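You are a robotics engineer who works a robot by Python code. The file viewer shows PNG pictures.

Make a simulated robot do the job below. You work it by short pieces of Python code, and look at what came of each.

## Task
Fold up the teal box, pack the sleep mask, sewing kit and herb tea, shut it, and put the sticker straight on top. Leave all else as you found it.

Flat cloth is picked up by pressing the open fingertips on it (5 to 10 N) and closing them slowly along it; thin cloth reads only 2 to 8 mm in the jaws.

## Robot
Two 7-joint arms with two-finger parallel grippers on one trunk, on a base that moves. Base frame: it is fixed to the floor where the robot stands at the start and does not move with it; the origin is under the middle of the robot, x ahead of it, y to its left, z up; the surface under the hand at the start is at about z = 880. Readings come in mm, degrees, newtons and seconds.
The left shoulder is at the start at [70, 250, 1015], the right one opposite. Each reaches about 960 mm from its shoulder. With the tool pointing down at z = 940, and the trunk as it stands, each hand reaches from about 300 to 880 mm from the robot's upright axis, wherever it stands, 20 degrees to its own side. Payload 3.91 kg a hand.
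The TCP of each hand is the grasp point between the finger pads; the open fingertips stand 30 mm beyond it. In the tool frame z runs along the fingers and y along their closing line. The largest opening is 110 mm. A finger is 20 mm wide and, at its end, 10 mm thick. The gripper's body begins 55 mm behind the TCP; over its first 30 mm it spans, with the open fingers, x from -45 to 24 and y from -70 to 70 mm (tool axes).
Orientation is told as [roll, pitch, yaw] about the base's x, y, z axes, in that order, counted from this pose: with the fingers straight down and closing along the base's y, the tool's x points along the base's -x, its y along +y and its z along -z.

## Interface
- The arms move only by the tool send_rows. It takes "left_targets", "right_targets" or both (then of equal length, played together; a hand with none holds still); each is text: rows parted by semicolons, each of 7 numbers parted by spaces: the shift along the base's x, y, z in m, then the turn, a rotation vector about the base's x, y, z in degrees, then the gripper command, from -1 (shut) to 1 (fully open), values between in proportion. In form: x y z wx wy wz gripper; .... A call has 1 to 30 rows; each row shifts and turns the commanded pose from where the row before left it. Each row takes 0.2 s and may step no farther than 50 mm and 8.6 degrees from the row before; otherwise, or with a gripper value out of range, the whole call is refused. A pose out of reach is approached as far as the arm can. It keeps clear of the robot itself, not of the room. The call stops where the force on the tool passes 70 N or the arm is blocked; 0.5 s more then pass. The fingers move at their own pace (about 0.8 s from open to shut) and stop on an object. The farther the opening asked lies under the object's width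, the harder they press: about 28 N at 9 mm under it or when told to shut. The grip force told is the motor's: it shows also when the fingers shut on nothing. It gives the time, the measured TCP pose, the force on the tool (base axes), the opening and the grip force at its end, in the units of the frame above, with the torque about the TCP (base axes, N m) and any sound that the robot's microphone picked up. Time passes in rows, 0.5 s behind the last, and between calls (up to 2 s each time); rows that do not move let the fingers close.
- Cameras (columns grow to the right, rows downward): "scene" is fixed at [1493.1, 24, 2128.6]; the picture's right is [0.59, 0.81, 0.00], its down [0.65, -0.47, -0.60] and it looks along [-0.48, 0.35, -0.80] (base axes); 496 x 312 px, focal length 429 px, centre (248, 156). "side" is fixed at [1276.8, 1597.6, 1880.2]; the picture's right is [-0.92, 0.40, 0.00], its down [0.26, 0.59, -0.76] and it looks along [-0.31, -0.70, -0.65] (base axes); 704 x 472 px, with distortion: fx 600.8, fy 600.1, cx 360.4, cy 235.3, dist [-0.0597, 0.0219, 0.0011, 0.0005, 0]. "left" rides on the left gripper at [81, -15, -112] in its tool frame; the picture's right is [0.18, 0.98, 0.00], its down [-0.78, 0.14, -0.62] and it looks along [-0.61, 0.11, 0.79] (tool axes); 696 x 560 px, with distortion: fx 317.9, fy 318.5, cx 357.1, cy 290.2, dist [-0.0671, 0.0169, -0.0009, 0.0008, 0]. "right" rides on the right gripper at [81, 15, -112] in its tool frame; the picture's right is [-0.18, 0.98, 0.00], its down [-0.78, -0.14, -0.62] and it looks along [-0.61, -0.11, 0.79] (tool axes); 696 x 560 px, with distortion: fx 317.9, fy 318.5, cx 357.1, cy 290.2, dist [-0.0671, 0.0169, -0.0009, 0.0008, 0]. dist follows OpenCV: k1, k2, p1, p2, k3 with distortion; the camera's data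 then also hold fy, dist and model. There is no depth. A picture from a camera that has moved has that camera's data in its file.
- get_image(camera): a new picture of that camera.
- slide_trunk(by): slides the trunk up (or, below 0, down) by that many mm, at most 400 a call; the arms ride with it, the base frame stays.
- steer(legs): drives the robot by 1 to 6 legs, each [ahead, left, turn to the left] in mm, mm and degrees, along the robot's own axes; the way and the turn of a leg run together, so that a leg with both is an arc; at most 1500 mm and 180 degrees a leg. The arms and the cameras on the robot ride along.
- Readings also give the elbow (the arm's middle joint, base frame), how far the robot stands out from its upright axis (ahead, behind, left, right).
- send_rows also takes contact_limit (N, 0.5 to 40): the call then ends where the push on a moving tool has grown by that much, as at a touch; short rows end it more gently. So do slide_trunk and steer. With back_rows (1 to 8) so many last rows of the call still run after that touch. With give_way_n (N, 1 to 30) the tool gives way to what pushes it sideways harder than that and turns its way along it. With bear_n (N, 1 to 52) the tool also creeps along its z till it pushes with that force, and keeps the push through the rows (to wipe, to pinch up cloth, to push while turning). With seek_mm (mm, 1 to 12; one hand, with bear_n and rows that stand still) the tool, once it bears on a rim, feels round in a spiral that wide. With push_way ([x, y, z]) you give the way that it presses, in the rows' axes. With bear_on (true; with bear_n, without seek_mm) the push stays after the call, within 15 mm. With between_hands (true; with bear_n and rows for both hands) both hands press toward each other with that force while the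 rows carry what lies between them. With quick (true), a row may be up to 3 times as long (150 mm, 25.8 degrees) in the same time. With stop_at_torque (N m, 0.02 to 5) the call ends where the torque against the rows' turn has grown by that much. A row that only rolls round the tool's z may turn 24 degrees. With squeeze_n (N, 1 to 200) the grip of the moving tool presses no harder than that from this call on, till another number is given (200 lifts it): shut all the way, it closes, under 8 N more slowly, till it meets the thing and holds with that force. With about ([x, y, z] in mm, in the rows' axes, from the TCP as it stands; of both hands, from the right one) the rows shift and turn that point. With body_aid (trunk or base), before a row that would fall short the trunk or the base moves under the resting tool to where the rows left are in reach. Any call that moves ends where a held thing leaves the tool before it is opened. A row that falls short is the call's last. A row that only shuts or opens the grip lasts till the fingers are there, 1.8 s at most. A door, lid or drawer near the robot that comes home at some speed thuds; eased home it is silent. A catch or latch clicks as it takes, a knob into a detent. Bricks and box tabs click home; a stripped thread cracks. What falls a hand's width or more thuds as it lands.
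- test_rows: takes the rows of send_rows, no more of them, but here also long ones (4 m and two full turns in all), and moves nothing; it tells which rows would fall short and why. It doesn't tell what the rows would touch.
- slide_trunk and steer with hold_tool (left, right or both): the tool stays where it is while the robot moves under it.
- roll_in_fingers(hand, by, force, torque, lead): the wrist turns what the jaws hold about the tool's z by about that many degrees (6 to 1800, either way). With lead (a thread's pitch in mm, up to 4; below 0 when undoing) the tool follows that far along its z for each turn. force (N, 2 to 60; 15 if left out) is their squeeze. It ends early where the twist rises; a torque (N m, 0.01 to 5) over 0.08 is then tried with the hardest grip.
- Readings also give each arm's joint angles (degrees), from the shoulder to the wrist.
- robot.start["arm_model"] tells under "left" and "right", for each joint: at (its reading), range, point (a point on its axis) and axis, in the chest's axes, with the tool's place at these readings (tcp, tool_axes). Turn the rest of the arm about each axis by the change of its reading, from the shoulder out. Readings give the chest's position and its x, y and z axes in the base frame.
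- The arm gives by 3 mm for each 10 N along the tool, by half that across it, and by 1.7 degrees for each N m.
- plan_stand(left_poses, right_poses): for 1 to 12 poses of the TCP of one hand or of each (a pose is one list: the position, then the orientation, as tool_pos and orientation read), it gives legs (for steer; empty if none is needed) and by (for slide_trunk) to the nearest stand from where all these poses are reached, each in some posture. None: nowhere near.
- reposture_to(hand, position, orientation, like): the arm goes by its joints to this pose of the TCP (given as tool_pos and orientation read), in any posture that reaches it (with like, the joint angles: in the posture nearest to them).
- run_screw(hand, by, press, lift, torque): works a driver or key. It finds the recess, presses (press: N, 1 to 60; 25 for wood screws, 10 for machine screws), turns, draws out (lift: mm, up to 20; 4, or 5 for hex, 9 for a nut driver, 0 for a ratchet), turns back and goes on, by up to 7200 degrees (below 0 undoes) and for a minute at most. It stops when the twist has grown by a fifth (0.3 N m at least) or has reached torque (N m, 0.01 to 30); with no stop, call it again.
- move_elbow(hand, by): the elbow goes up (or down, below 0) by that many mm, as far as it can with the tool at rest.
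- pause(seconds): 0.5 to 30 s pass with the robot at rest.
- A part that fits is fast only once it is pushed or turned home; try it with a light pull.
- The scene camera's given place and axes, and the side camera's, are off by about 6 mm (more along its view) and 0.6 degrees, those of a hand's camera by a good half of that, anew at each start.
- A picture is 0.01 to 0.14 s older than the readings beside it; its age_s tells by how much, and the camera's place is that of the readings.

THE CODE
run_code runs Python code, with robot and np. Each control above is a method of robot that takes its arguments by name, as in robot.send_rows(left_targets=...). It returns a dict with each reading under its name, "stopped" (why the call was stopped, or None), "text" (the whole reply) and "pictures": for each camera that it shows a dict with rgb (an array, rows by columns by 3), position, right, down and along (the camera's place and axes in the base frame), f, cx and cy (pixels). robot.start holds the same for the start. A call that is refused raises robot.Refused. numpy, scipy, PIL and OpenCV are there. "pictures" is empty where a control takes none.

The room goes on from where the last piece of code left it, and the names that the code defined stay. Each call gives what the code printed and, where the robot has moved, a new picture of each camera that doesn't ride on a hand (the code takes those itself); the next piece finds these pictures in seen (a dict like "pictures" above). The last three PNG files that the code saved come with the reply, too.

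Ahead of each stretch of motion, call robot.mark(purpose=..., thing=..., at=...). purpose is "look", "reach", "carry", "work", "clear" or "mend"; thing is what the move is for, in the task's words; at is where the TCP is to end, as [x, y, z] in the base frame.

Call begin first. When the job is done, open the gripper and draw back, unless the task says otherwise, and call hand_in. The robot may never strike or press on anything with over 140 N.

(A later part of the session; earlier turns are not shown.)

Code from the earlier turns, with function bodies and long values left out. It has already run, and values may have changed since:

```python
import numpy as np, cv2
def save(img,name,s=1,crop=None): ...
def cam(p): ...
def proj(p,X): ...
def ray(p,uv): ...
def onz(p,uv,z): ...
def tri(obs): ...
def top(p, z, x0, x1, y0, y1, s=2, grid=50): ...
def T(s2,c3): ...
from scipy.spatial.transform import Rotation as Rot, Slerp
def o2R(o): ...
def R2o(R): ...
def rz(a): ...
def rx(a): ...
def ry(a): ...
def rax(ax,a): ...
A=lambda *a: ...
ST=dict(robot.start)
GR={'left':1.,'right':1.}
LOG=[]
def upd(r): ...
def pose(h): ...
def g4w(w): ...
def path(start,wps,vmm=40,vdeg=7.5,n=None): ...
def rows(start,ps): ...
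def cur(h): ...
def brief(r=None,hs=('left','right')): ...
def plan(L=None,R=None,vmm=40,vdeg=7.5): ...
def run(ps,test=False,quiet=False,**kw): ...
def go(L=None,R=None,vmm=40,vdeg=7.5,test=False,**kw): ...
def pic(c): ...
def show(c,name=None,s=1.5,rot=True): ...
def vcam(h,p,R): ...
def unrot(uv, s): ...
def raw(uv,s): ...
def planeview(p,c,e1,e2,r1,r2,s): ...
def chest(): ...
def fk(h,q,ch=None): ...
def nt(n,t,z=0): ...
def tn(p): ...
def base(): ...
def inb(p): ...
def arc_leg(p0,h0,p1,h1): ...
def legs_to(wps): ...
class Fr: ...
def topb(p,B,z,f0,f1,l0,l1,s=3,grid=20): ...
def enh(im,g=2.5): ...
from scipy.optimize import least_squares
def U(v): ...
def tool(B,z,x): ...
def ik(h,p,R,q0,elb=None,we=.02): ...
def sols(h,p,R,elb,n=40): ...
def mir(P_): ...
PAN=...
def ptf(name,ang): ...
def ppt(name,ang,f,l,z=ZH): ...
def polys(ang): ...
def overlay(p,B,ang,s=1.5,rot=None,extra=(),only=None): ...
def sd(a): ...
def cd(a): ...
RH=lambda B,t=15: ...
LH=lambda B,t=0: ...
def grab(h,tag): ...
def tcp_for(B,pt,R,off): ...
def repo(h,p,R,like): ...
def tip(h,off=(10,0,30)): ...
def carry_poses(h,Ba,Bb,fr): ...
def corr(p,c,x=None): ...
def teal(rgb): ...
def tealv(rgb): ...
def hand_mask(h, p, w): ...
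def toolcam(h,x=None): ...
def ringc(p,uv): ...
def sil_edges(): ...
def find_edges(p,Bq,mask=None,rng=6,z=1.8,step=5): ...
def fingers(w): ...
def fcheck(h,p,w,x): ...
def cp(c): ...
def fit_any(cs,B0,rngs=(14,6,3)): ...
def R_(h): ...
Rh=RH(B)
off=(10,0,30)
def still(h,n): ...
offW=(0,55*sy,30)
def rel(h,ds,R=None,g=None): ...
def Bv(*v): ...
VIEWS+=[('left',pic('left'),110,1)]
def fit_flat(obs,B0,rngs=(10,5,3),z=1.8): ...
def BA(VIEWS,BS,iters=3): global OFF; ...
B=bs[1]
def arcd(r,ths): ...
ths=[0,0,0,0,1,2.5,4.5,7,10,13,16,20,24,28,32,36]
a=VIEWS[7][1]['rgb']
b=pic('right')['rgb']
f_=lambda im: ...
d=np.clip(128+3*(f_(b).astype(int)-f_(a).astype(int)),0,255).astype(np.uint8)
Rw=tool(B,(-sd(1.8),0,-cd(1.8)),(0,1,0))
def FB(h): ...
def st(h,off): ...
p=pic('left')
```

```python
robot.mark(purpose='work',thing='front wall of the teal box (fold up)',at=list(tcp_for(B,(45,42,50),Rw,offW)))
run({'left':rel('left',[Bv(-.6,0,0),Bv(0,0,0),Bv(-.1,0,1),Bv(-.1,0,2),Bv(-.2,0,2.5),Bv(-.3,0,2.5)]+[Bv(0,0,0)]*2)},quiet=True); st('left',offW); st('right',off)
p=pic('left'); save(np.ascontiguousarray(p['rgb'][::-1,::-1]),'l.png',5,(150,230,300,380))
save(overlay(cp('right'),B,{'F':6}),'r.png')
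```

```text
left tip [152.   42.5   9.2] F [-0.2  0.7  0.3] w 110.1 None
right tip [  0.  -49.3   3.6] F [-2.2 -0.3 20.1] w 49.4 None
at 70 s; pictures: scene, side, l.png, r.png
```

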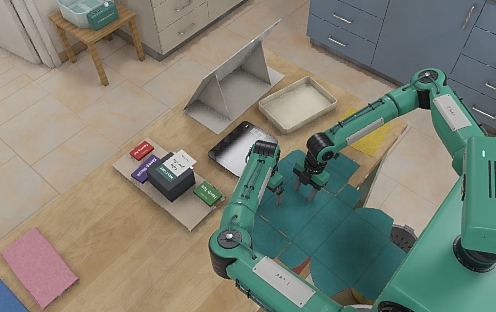

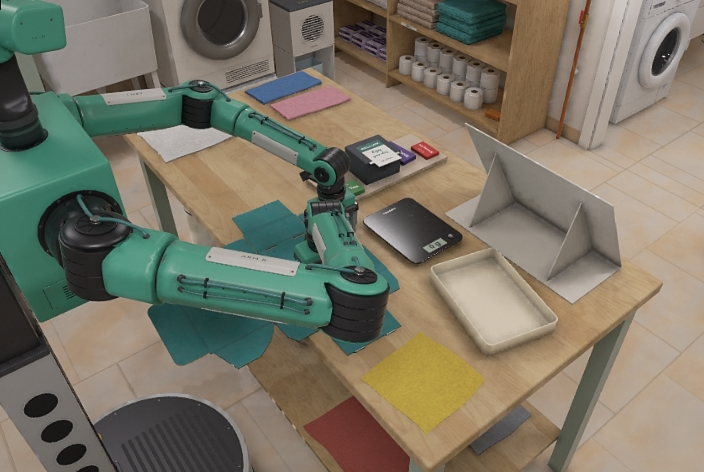

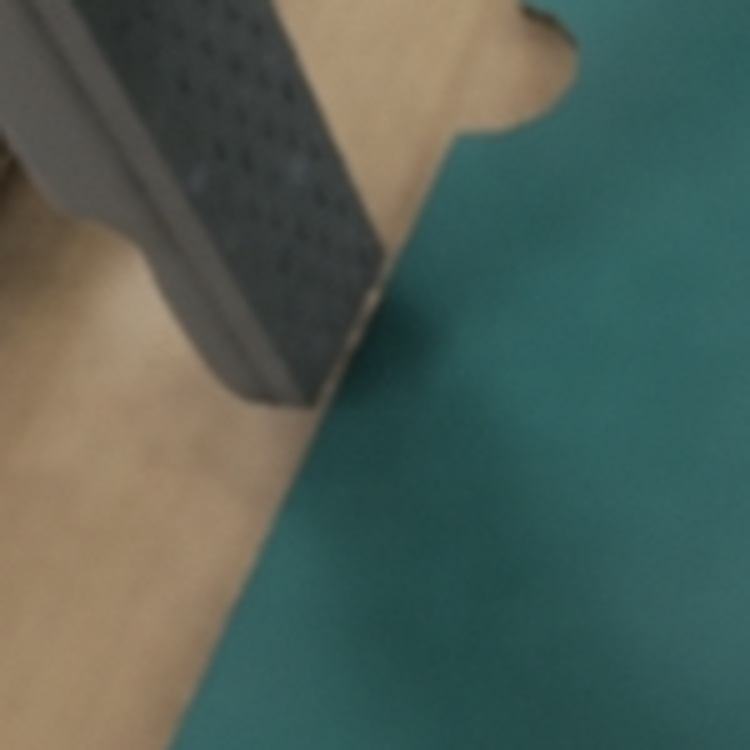

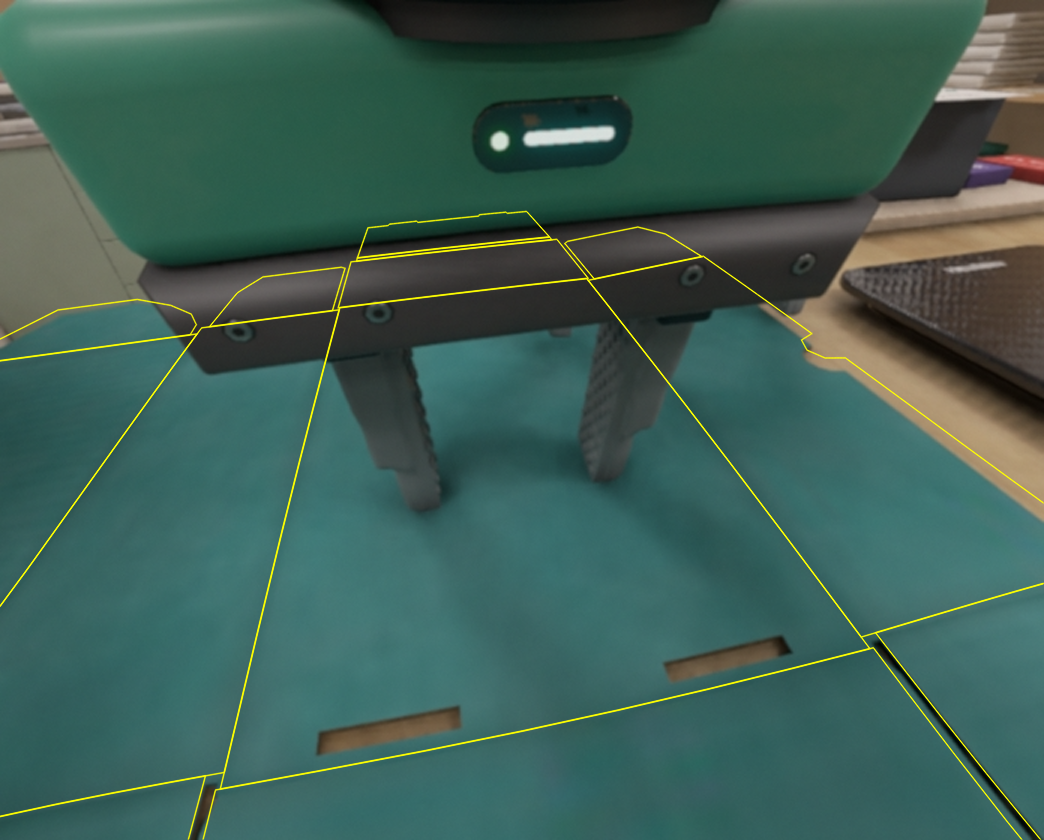

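```python
def Wt(beta,out=0): return tool(B,rx(-out)@A(-sd(beta),0,-cd(beta)),(0,1,0))
Rw=Wt(25); print((B.R.T@Rw).round(2))
Rl_=RH(B,28)
Lw=[(tcp_for(B,(162,42,14),Wt(10),offW),Wt(10)),(tcp_for(B,(166,42,10),Rw,offW),Rw)]
Rr=[(tcp_for(B,(-15,-50,18),Rh,off),Rh),(tcp_for(B,(-170,-52,20),Rl_,off),Rl_,-1),(tcp_for(B,(-190,-52,6),Rl_,off),Rl_,-1)]
go(L=Lw,R=Rr,vmm=25,test=True)
go(L=[(tcp_for(B,(133,42,10),Rw,offW),Rw)],test=True)
robot.mark(purpose='work',thing='teal box (tip it up by the lid to get under the front wall)',at=list(tcp_for(B,(-190,-52,-10),Rl_,off)))
go(L=Lw,R=Rr,vmm=25,quiet=True)
go(R=[(tcp_for(B,(-190,-52,-10),Rl_,off),Rl_)],vmm=3); st('right',off); st('left',offW)
save(overlay(cp('left'),B,{}),'l.png');save(overlay(cp('right'),B,{}),'r.png')
```

```text
[[-0.    0.91 -0.42]
 [ 1.   -0.    0.  ]
 [ 0.   -0.42 -0.91]]
9 rows; every row is in reach
4 rows; every row is in reach
t 73.8 stopped: None
  left [861.4, 508.5, 939.2] [-25.3, 0.0, 100.4] F [0.3, 0.3, 0.3] M [-0.04, -0.01, -0.01] w 110.1 0.0 elb [1113.6, 337.0, 1178.2] q [77.5, -12.0, -91.4, 30.4, 98.6, -99.5, -50.4]
  right [1155.2, 665.3, 902.0] [-0.3, -28.0, -79.1] F [0.0, 0.1, 0.4] M [0.01, 0.01, 0.02] w 0.0 21.9 elb [1135.3, 1104.3, 1180.6] q [66.5, 63.4, -106.2, 138.0, 57.3, -46.7, -7.3]
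  > right joints allow a turn about the tool's z of: [190.0, -190.0]
  > stops so far: 1, the hardest at 88 N
right tip [-189.4  -51.5   -9.2] F [-0.  -0.1  0.4] w 0.0 None
left tip [165.2  42.4   8.6] F [-0.4 -0.2  0.3] w 110.1 None
at 74 s; pictures: scene, side, l.png, r.png
```

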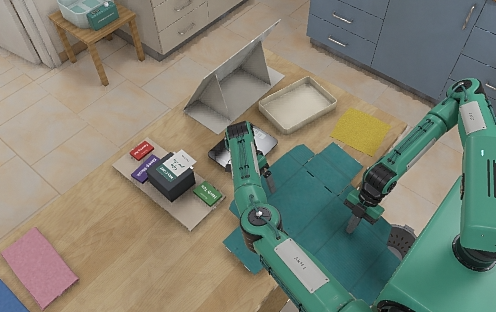

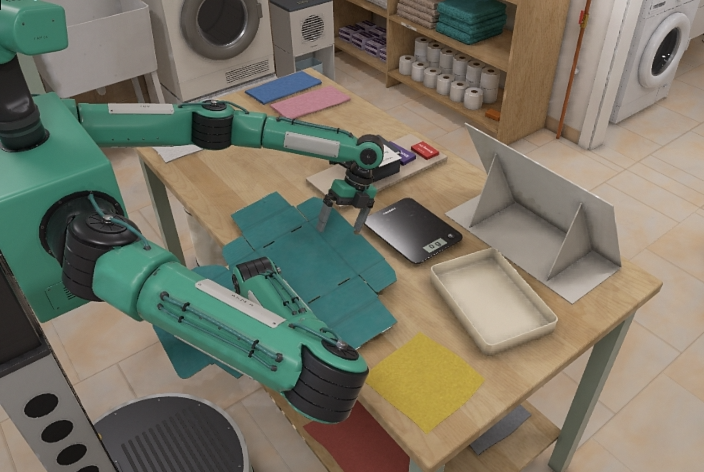

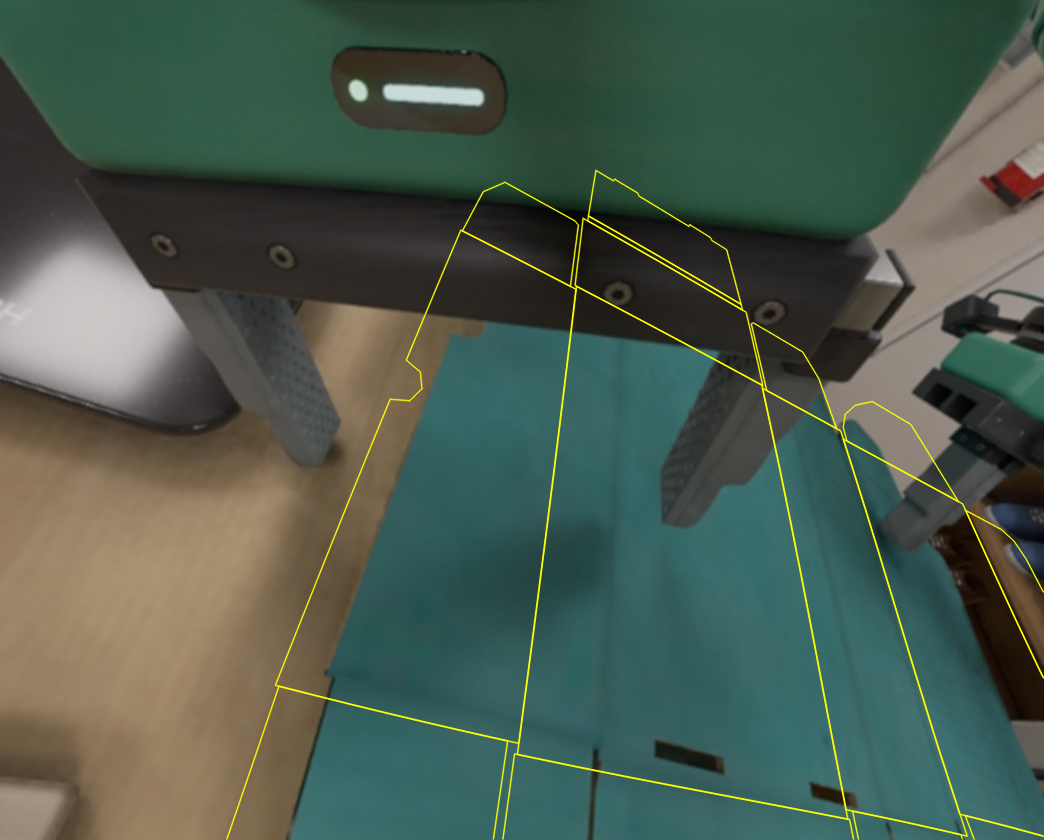

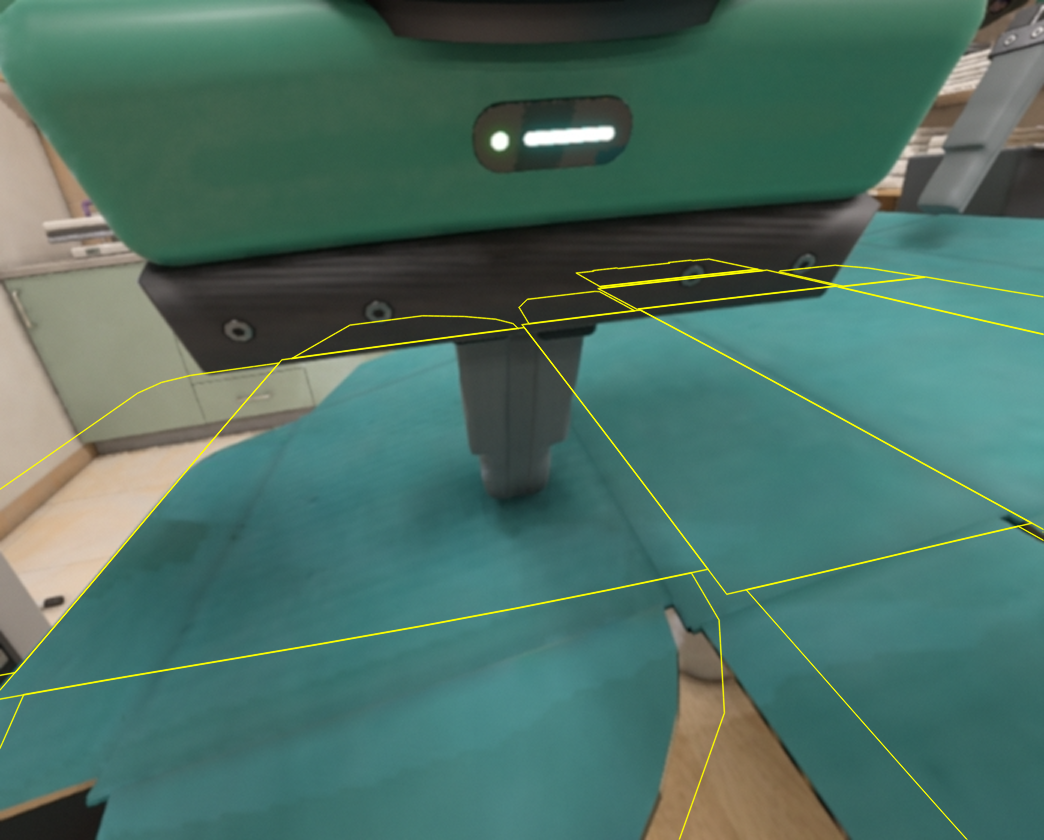

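```python
class Fr6(Fr):
    def __init__(s,o,a,pitch=0,roll=0): s.o=np.array(o,float); s.a=a; s.pitch=pitch; s.roll=roll; s.R=rz(a)@ry(-pitch)@rx(roll)
def fitpts(obs,B0,ang0,free=('x','y','a'),fang=(),prior=True):
    # obs: (picture, shown uv, scale, panel, f, l)
    base0=dict(x=B0.o[0],y=B0.o[1],z=B0.o[2],a=B0.a,pitch=getattr(B0,'pitch',0),roll=getattr(B0,'roll',0))
    x0=np.array([base0[k] for k in free]+[ang0.get(k,0) for k in fang],float)
    def un(x):
        d=dict(base0); d.update(zip(free,x)); an=dict(ang0); an.update(zip(fang,x[len(free):]))
        return Fr6([d['x'],d['y'],d['z']],d['a'],d['pitch'],d['roll']),an
    def f(x):
        Bq,an=un(x); r=[]
        for p,uv,s,pn,f_,l_ in obs:
            u=unrot(uv,s) if p['f']<400 else raw(uv,s)
            r.append(proj(p,Bq.w(ppt(pn,an,f_,l_,1.5)))-u)
        return np.r_[np.concatenate(r),(x-x0)*.01]
    s=least_squares(f,x0); Bq,an=un(s.x)
    print('pose',Bq.o.round(1),round(Bq.a,2),'pitch',round(Bq.pitch,1),'roll',round(Bq.roll,1),'in B',B.b(Bq.o).round(1),{k:round(float(an[k]),1) for k in fang},'res',np.linalg.norm(s.fun[:2*len(obs)].reshape(-1,2),axis=1).round(1)); return Bq,an
# update the model with the refined sizes
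PAN['F']=('base',((76,0),(0,-1)),[(76,116),(154.3,116),(154.3,11),(146,8),(143,0),(146,-8),(154.3,-11),(154.3,-116),(76,-116)])
pl_,pr_=cp('left'),cp('right')
obs=[(pl_,(327,673),1.5,'F',154.3,116),(pl_,(451,337),1.5,'F',154.3,11),(pl_,(654,741),1.5,'base',56,109.4),(pl_,(722,757),1.5,'base',24,109.4),(pl_,(811,783),1.5,'base',-24,109.4),
(pr_,(667,607),1.5,'lid',-160,-107),(pr_,(1003,519),1.5,'base',-78,-116),(pr_,(88,802),1.5,'lid',-304,-107)]
Bt,an=fitpts(obs,B,{},('x','y','z','a','pitch','roll'),('K','lid'))
print(B.b(Bt.w(154.3,42,0)))
save(overlay(pl_,Bt,an),'l.png');save(overlay(pr_,Bt,an),'r.png')
```

```text
pose [987.1 576.2 899.4] 190.02 pitch 9.4 roll 1.8 in B [-7.7 -0.5 19.4] {'K': -0.9, 'lid': -2.4} res [3.7 3.7 2.1 2.  2.9 6.2 3.5 0.7]
[144.76613297  39.5920072   46.01699048]
at 74 s; pictures: l.png, r.png
```

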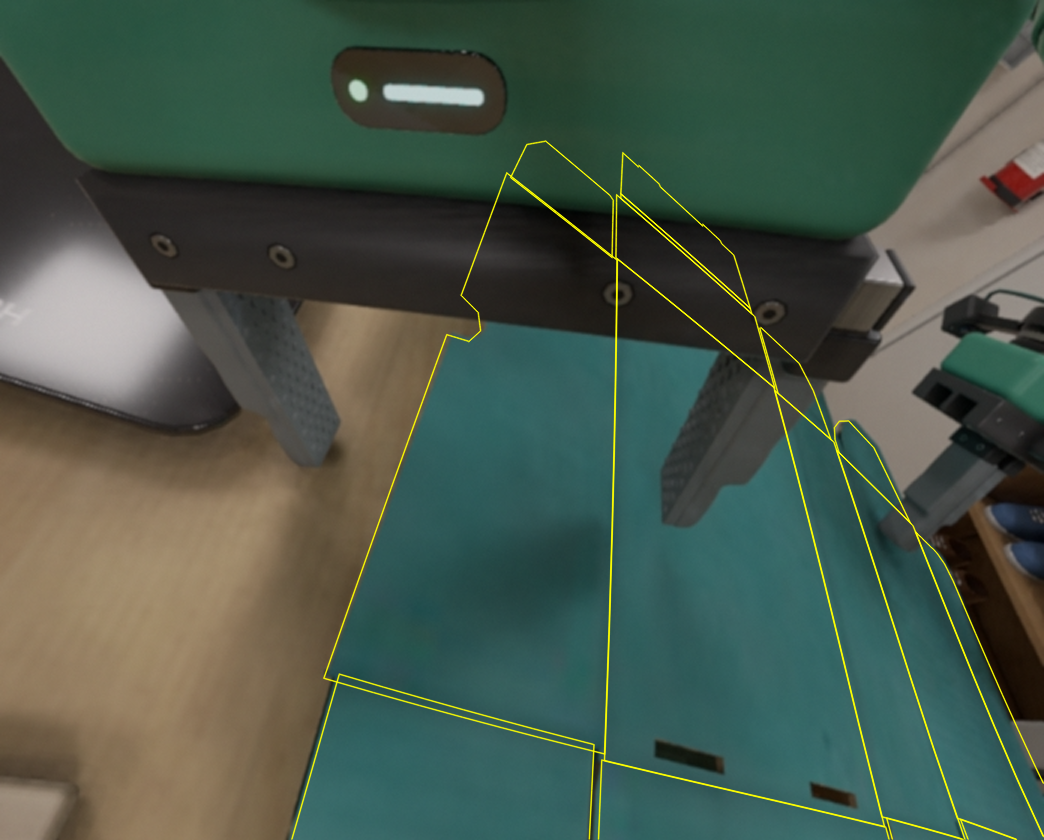

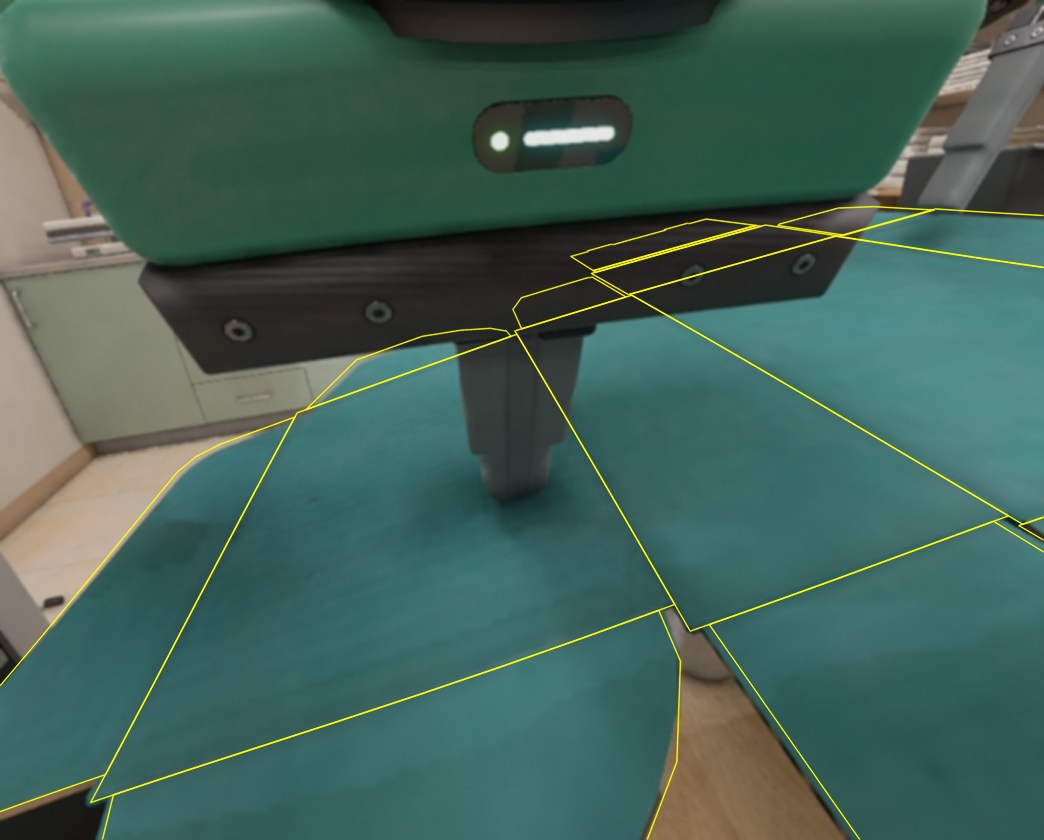

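```python
robot.mark(purpose='reach',thing='front wall of the teal box',at=list(tcp_for(B,(129,42,9),Rw,offW)))
go(L=[(tcp_for(B,(129,42,9),Rw,offW),Rw)],vmm=12,quiet=True); st('left',offW)
robot.mark(purpose='work',thing='teal box base (press it down, hold it)',at=list(tcp_for(B,(-9,-50,2),Rh,off)))
go(R=[(tcp_for(B,(-188,-52,0),Rl_,off),Rl_)],vmm=4,quiet=True)
go(R=[(tcp_for(B,(-170,-52,22),Rl_,off),Rl_),(tcp_for(B,(-30,-50,44),Rh,off),Rh,g4w(50)),(tcp_for(B,(-9,-50,36),Rh,off),Rh,g4w(50))],vmm=30)
pl_,pr_=cp('left'),cp('right')
save(overlay(pl_,Bt,an),'l.png');save(overlay(pr_,Bt,an),'r.png')
```

```text
left tip [131.9  42.7   9.9] F [-0.8 -0.1 -0.4] w 110.1 None
t 79.6 stopped: None
  left [895.2, 515.8, 939.2] [-24.7, -0.2, 101.0] F [0.1, 0.3, -0.1] M [0.01, -0.01, 0.02] w 110.1 0.1 elb [1116.3, 281.8, 1178.6] q [77.6, -4.6, -92.1, 48.1, 100.5, -96.5, -39.8]
  right [978.0, 621.9, 948.0] [0.6, -15.2, -79.2] F [-0.9, -0.2, 0.2] M [0.0, 0.01, 0.0] w 50.5 0.0 elb [1048.3, 1022.0, 1221.6] q [82.9, 48.6, -101.7, 114.0, 84.5, -62.6, -21.8]
  > right joints allow a turn about the tool's z of: [190.0, -150.0]
  > stops so far: 1, the hardest at 88 N
at 80 s; pictures: scene, side, l.png, r.png
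```

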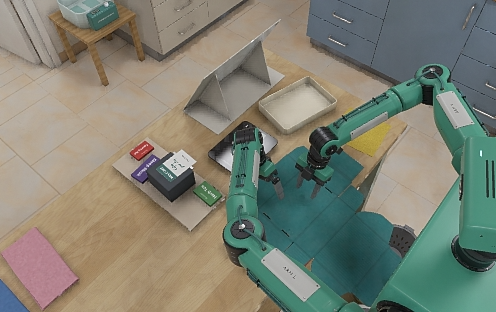

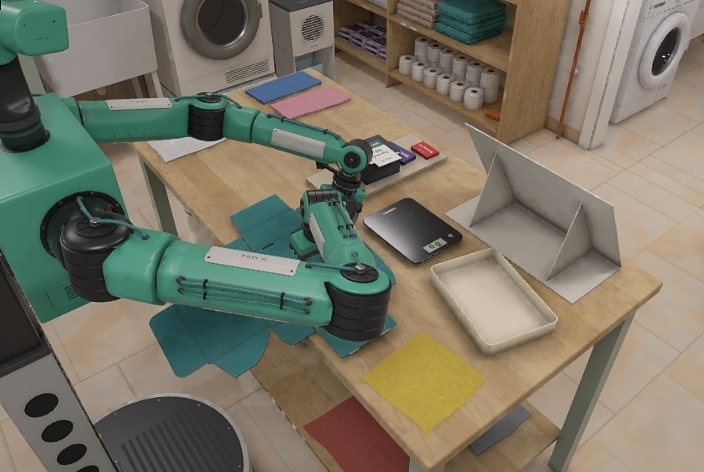

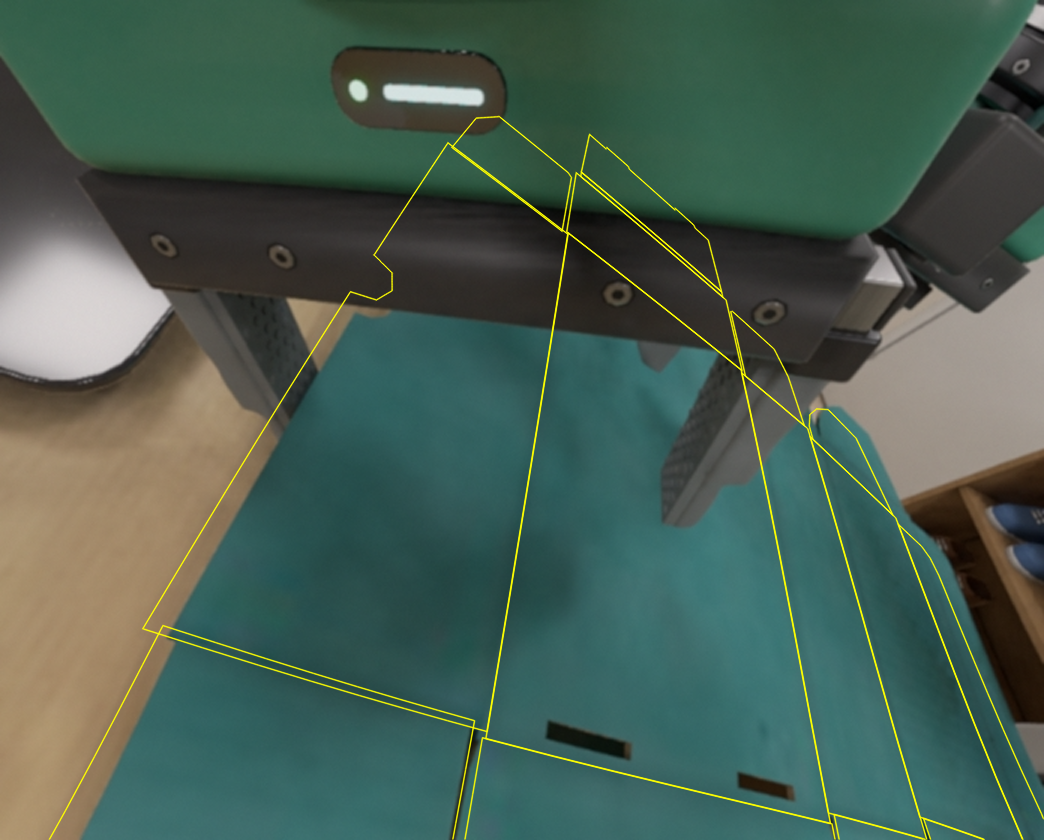

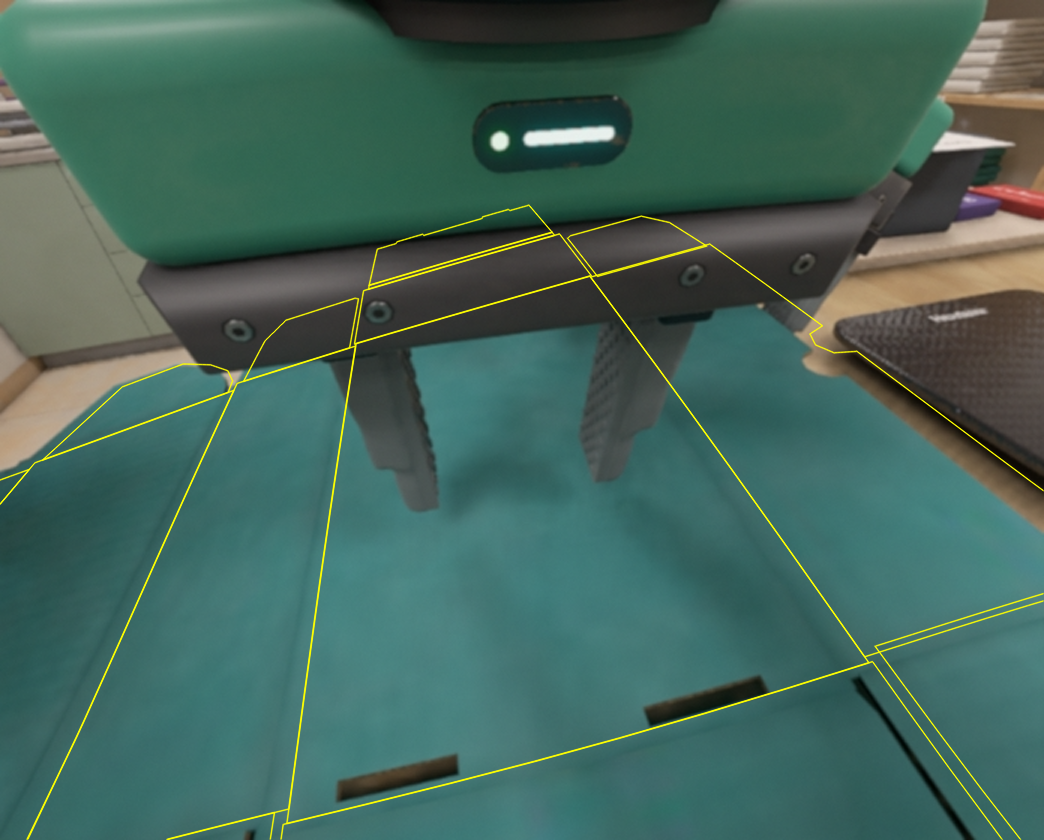

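```python
go(R=[(tcp_for(B,(-9,-50,22),Rh,off),Rh)],vmm=7,quiet=True)
go(R=[(tcp_for(B,(-9,-50,1),Rh,off),Rh)],vmm=3,contact_limit=20,quiet=True); st('right',off)
upd(robot.pause(seconds=.6)); st('right',off); st('left',offW)
pl_,pr_=cp('left'),cp('right')
Bq=Fr(B.w(-6,-.5,0),190.1)
save(overlay(pl_,Bq,{'F':20}),'l.png');save(overlay(pr_,Bq,{'F':20}),'r.png')
```

```text
right tip [ -8.8 -50.    4.8] F [-2.4  1.5  8. ] w 49.9 None
right tip [ -8.9 -50.    4.6] F [-3.   2.   8.7] w 49.9 None
left tip [131.4  43.7   8.7] F [ 2.9  0.5 -3.1] w 110.1 None
at 83 s; pictures: scene, side, l.png, r.png
```

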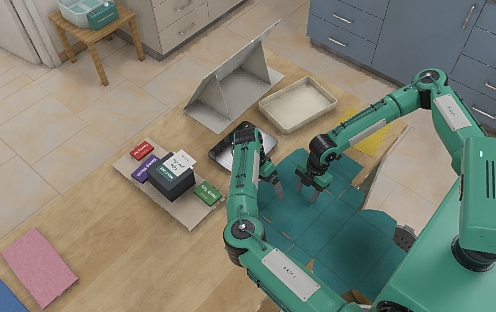

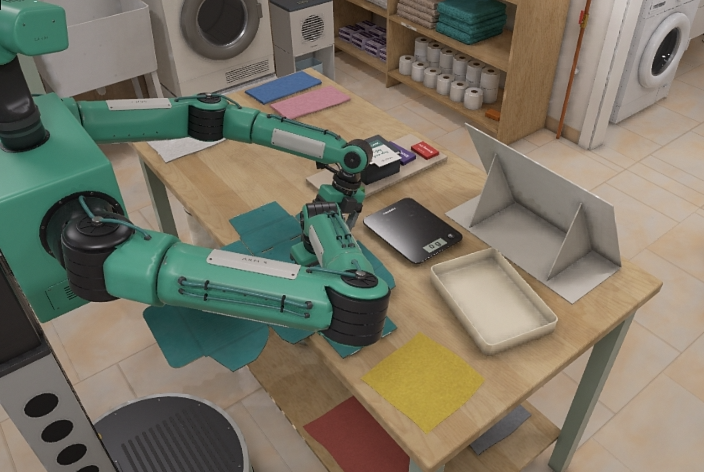

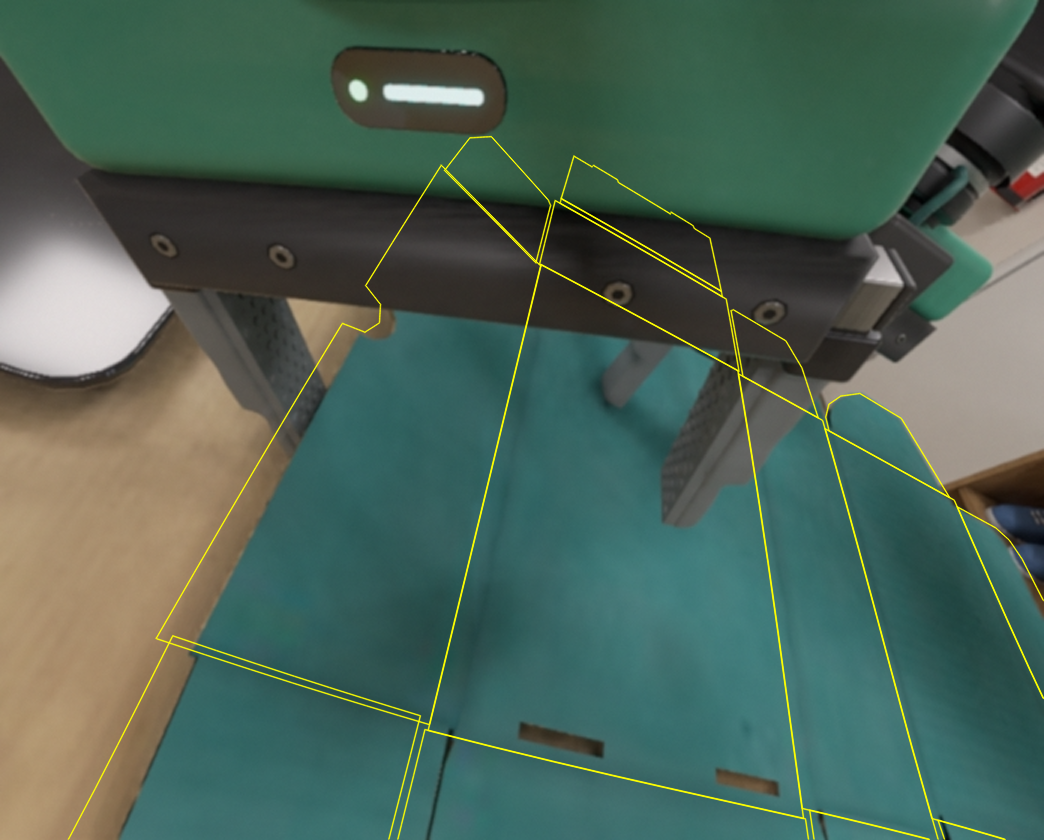

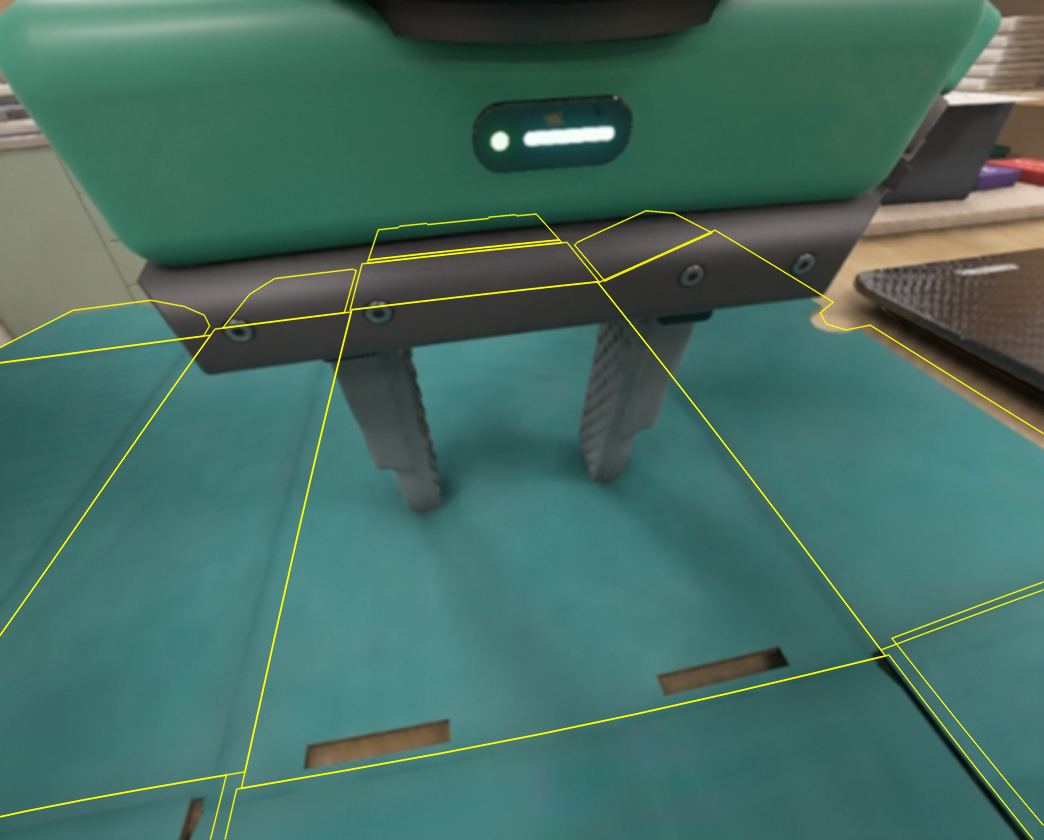

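```python
run({'right':rel('right',[Bv(0,0,-1.5)]*4+[Bv(0,0,0)]*2)},quiet=True); st('right',off); st('left',offW)
pl_,pr_=cp('left'),cp('right')
save(overlay(pl_,Bq,{'F':20},only=[]),'l.png');save(overlay(pr_,Bq,{'F':20},only=[]),'r.png')
```

```text
right tip [ -8.6 -49.8   1.8] F [-6.6 -0.4 19.8] w 50.0 None
left tip [131.7  43.5  10.2] F [ 2.8 -0.7 -1.8] w 110.1 None
at 84 s; pictures: scene, side, l.png, r.png
```

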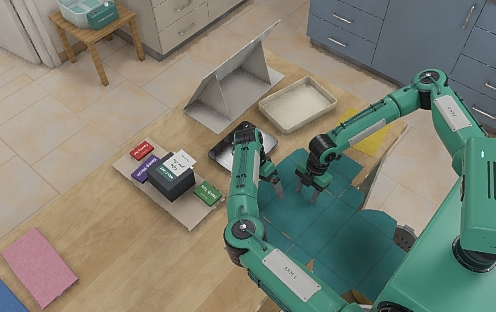

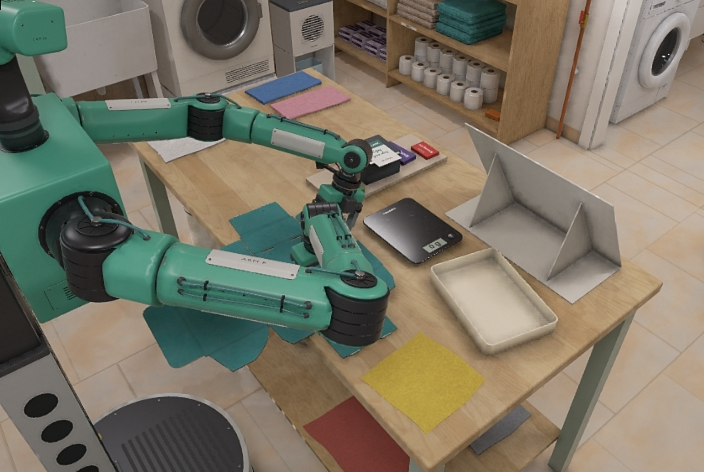

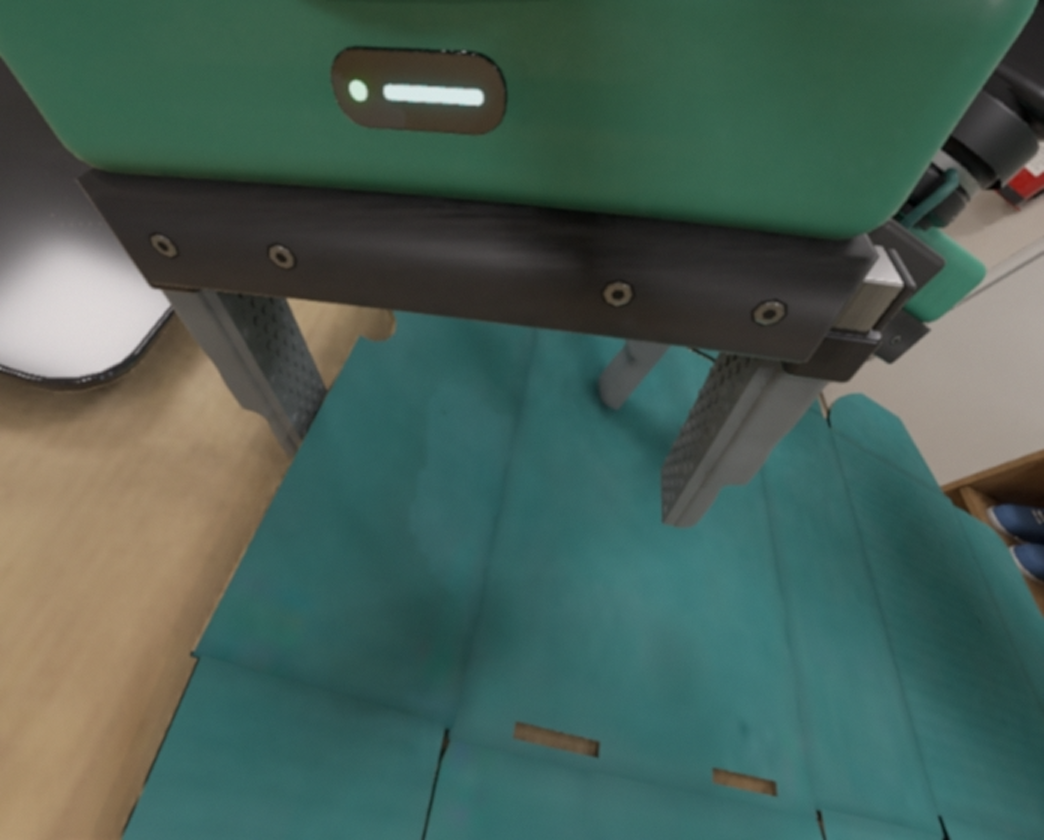

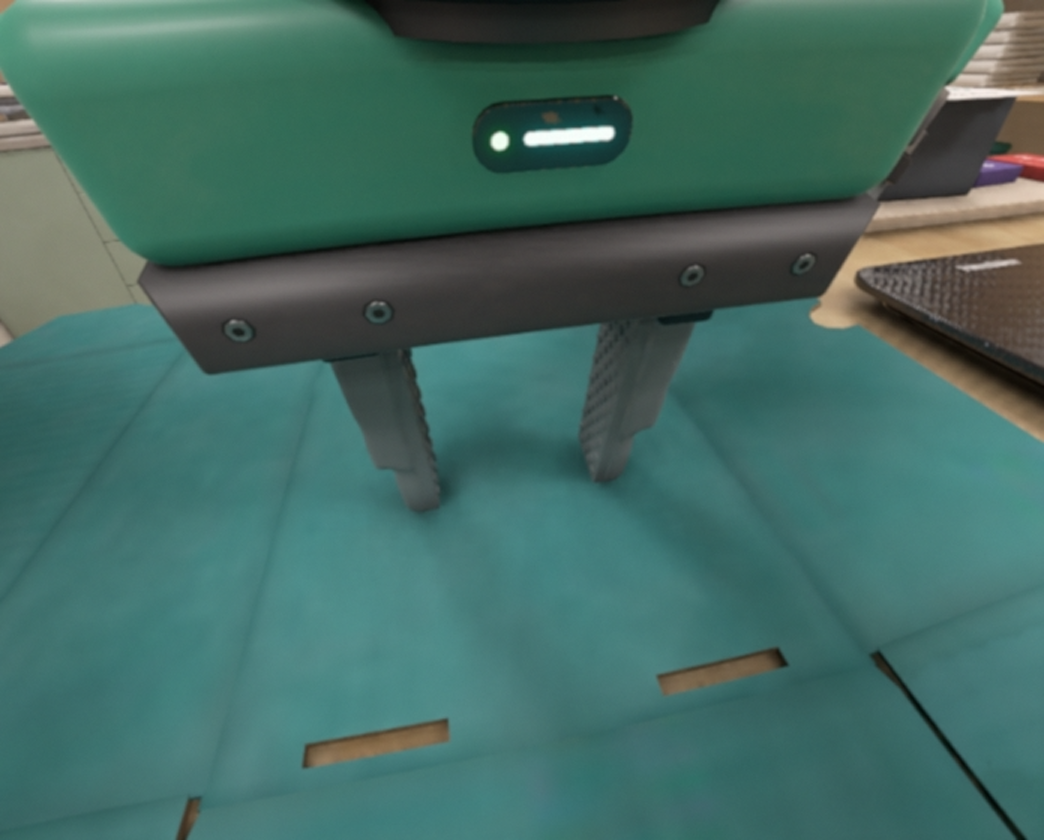

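```python
obs=[(pl_,(191,654),1.5,'F',154.3,116),(pl_,(360,337),1.5,'F',154.3,11),(pl_,(516,722),1.5,'base',56,109.4),(pl_,(599,741),1.5,'base',24,109.4),(pl_,(713,769),1.5,'base',-24,109.4),(pl_,(776,783),1.5,'base',-56,109.4),
(pr_,(304,745),1.5,'base',-56,-109.4),(pr_,(447,719),1.5,'base',-24,-109.4),(pr_,(657,676),1.5,'base',24,-109.4),(pr_,(780,648),1.5,'base',56,-109.4),(pr_,(858,324),1.5,'F',154.3,-11)]
Bt,an=fitpts(obs,Bq,{'F':15},('x','y','a'),('F',))
B=Fr(Bt.o,Bt.a); st('left',offW); st('right',off); print(ppt('F',an,154.3,42,0))
# keep the commanded pose apart from the noisy readings
CMD={'left':pose('left'),'right':pose('right')}
def cur(h): return (*CMD[h],GR[h])
_run=run
def sync(h): CMD[h]=pose(h)
def run(ps,test=False,quiet=True,**kw):
    r=_run(ps,test,quiet,**kw)
    if not test:
        for h in ps:
            if r['stopped'] or 'bear_n' in kw or 'give_way_n' in kw: sync(h)
            else:
                p,R=ps[h][-1][:2]; m,Rm=pose(h); F=np.linalg.norm(r[h+'_wrist_force'])
                w=.35 if F<3 else 0
                CMD[h]=(p+w*(m-p),Rot.from_rotvec(w*Rot.from_matrix(Rm@R.T).as_rotvec()).as_matrix()@R)
        if quiet:
            for l in r['text'].split('\n'):
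                if l.strip() and not l.startswith(('left_','right_','t:','trunk travel','robot x','stands out','chest ','left joints','right joints','stops so far')): print('  >',l)
    return r
_repo=repo
def repo(h,p,R,like): r=_repo(h,p,R,like); CMD[h]=((np.array(p)+pose(h)[0])/2,R); return r
CMD['right']=(CMD['right'][0]-A(0,0,6),CMD['right'][1])
```

```text
pose [991.  578.6 880. ] 190.57 pitch 0 roll 0 in B [-12.   -2.2   0. ] {'F': 18.3} res [3.1 0.4 2.5 2.2 2.8 2.2 3.1 3.3 2.9 3.3 1. ]
left tip [143.5  46.1  10.2] F [ 2.8 -0.7 -1.8] w 110.1 None
right tip [  3.5 -47.6   1.8] F [-6.6 -0.4 19.8] w 50.0 None
[150.64191872  42.          24.67433145]
at 84 s; pictures: none, as the robot has not moved
```

```python
def fw(th,beta):
    # far fingertip of W for front wall angle th
    if th<=90-beta:
        e=A(76+78.3*cd(th)+.7*sd(th),46,1+78.3*sd(th)-.7*cd(th)); t=e-17*A(sd(beta),0,cd(beta))
    else: t=A(76+61.3*cd(th)+.7*sd(th),46,1+61.3*sd(th)-.7*cd(th))
    R=Wt(beta); return (tcp_for(B,t,R,offW),R,1.)
print(B.b(tip('left',offW)),B.b(fw(18.3,25)[0]+fw(18.3,25)[1]@A(*offW)))
run({'right':rel('right',[Bv(0,0,-1.5)]*2)})
robot.mark(purpose='work',thing='front wall of the teal box (fold up)',at=list(fw(108,10)[0]))
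run({'left':[fw(t,25) for t in(21,26,32,38,44,50,56,62)]+[fw(t,b) for t,b in((68,23),(75,21),(82,18),(89,15),(96,13),(102,11),(106,10),(108,10),(108,10),(108,10))]}); st('left',offW); st('right',off)
pa_l,pa_r=cp('left'),cp('right')
run({'left':[fw(t,10) for t in(104,98,91,84,80)]}); st('left',offW)
pl_,pr_=cp('left'),cp('right')
save(overlay(pa_l,B,{'F':108}),'a.png');save(overlay(pl_,B,{'F':90}),'l.png');save(overlay(pr_,B,{'F':90}),'r.png')
```

```text
[143.53195716  46.05577436  10.16237168] [143.37529917  46.           9.51377909]
left tip [58.2 45.9 60.4] F [ 3.6 -0.9  0.2] w 110.1 None
right tip [  3.6 -47.6   1.8] F [-4.4 -0.5 25.4] w 50.0 None
left tip [85.7 44.9 61.3] F [ 1.3  0.4 -1. ] w 110.1 None
at 90 s; pictures: scene, side, a.png, l.png, r.png
```

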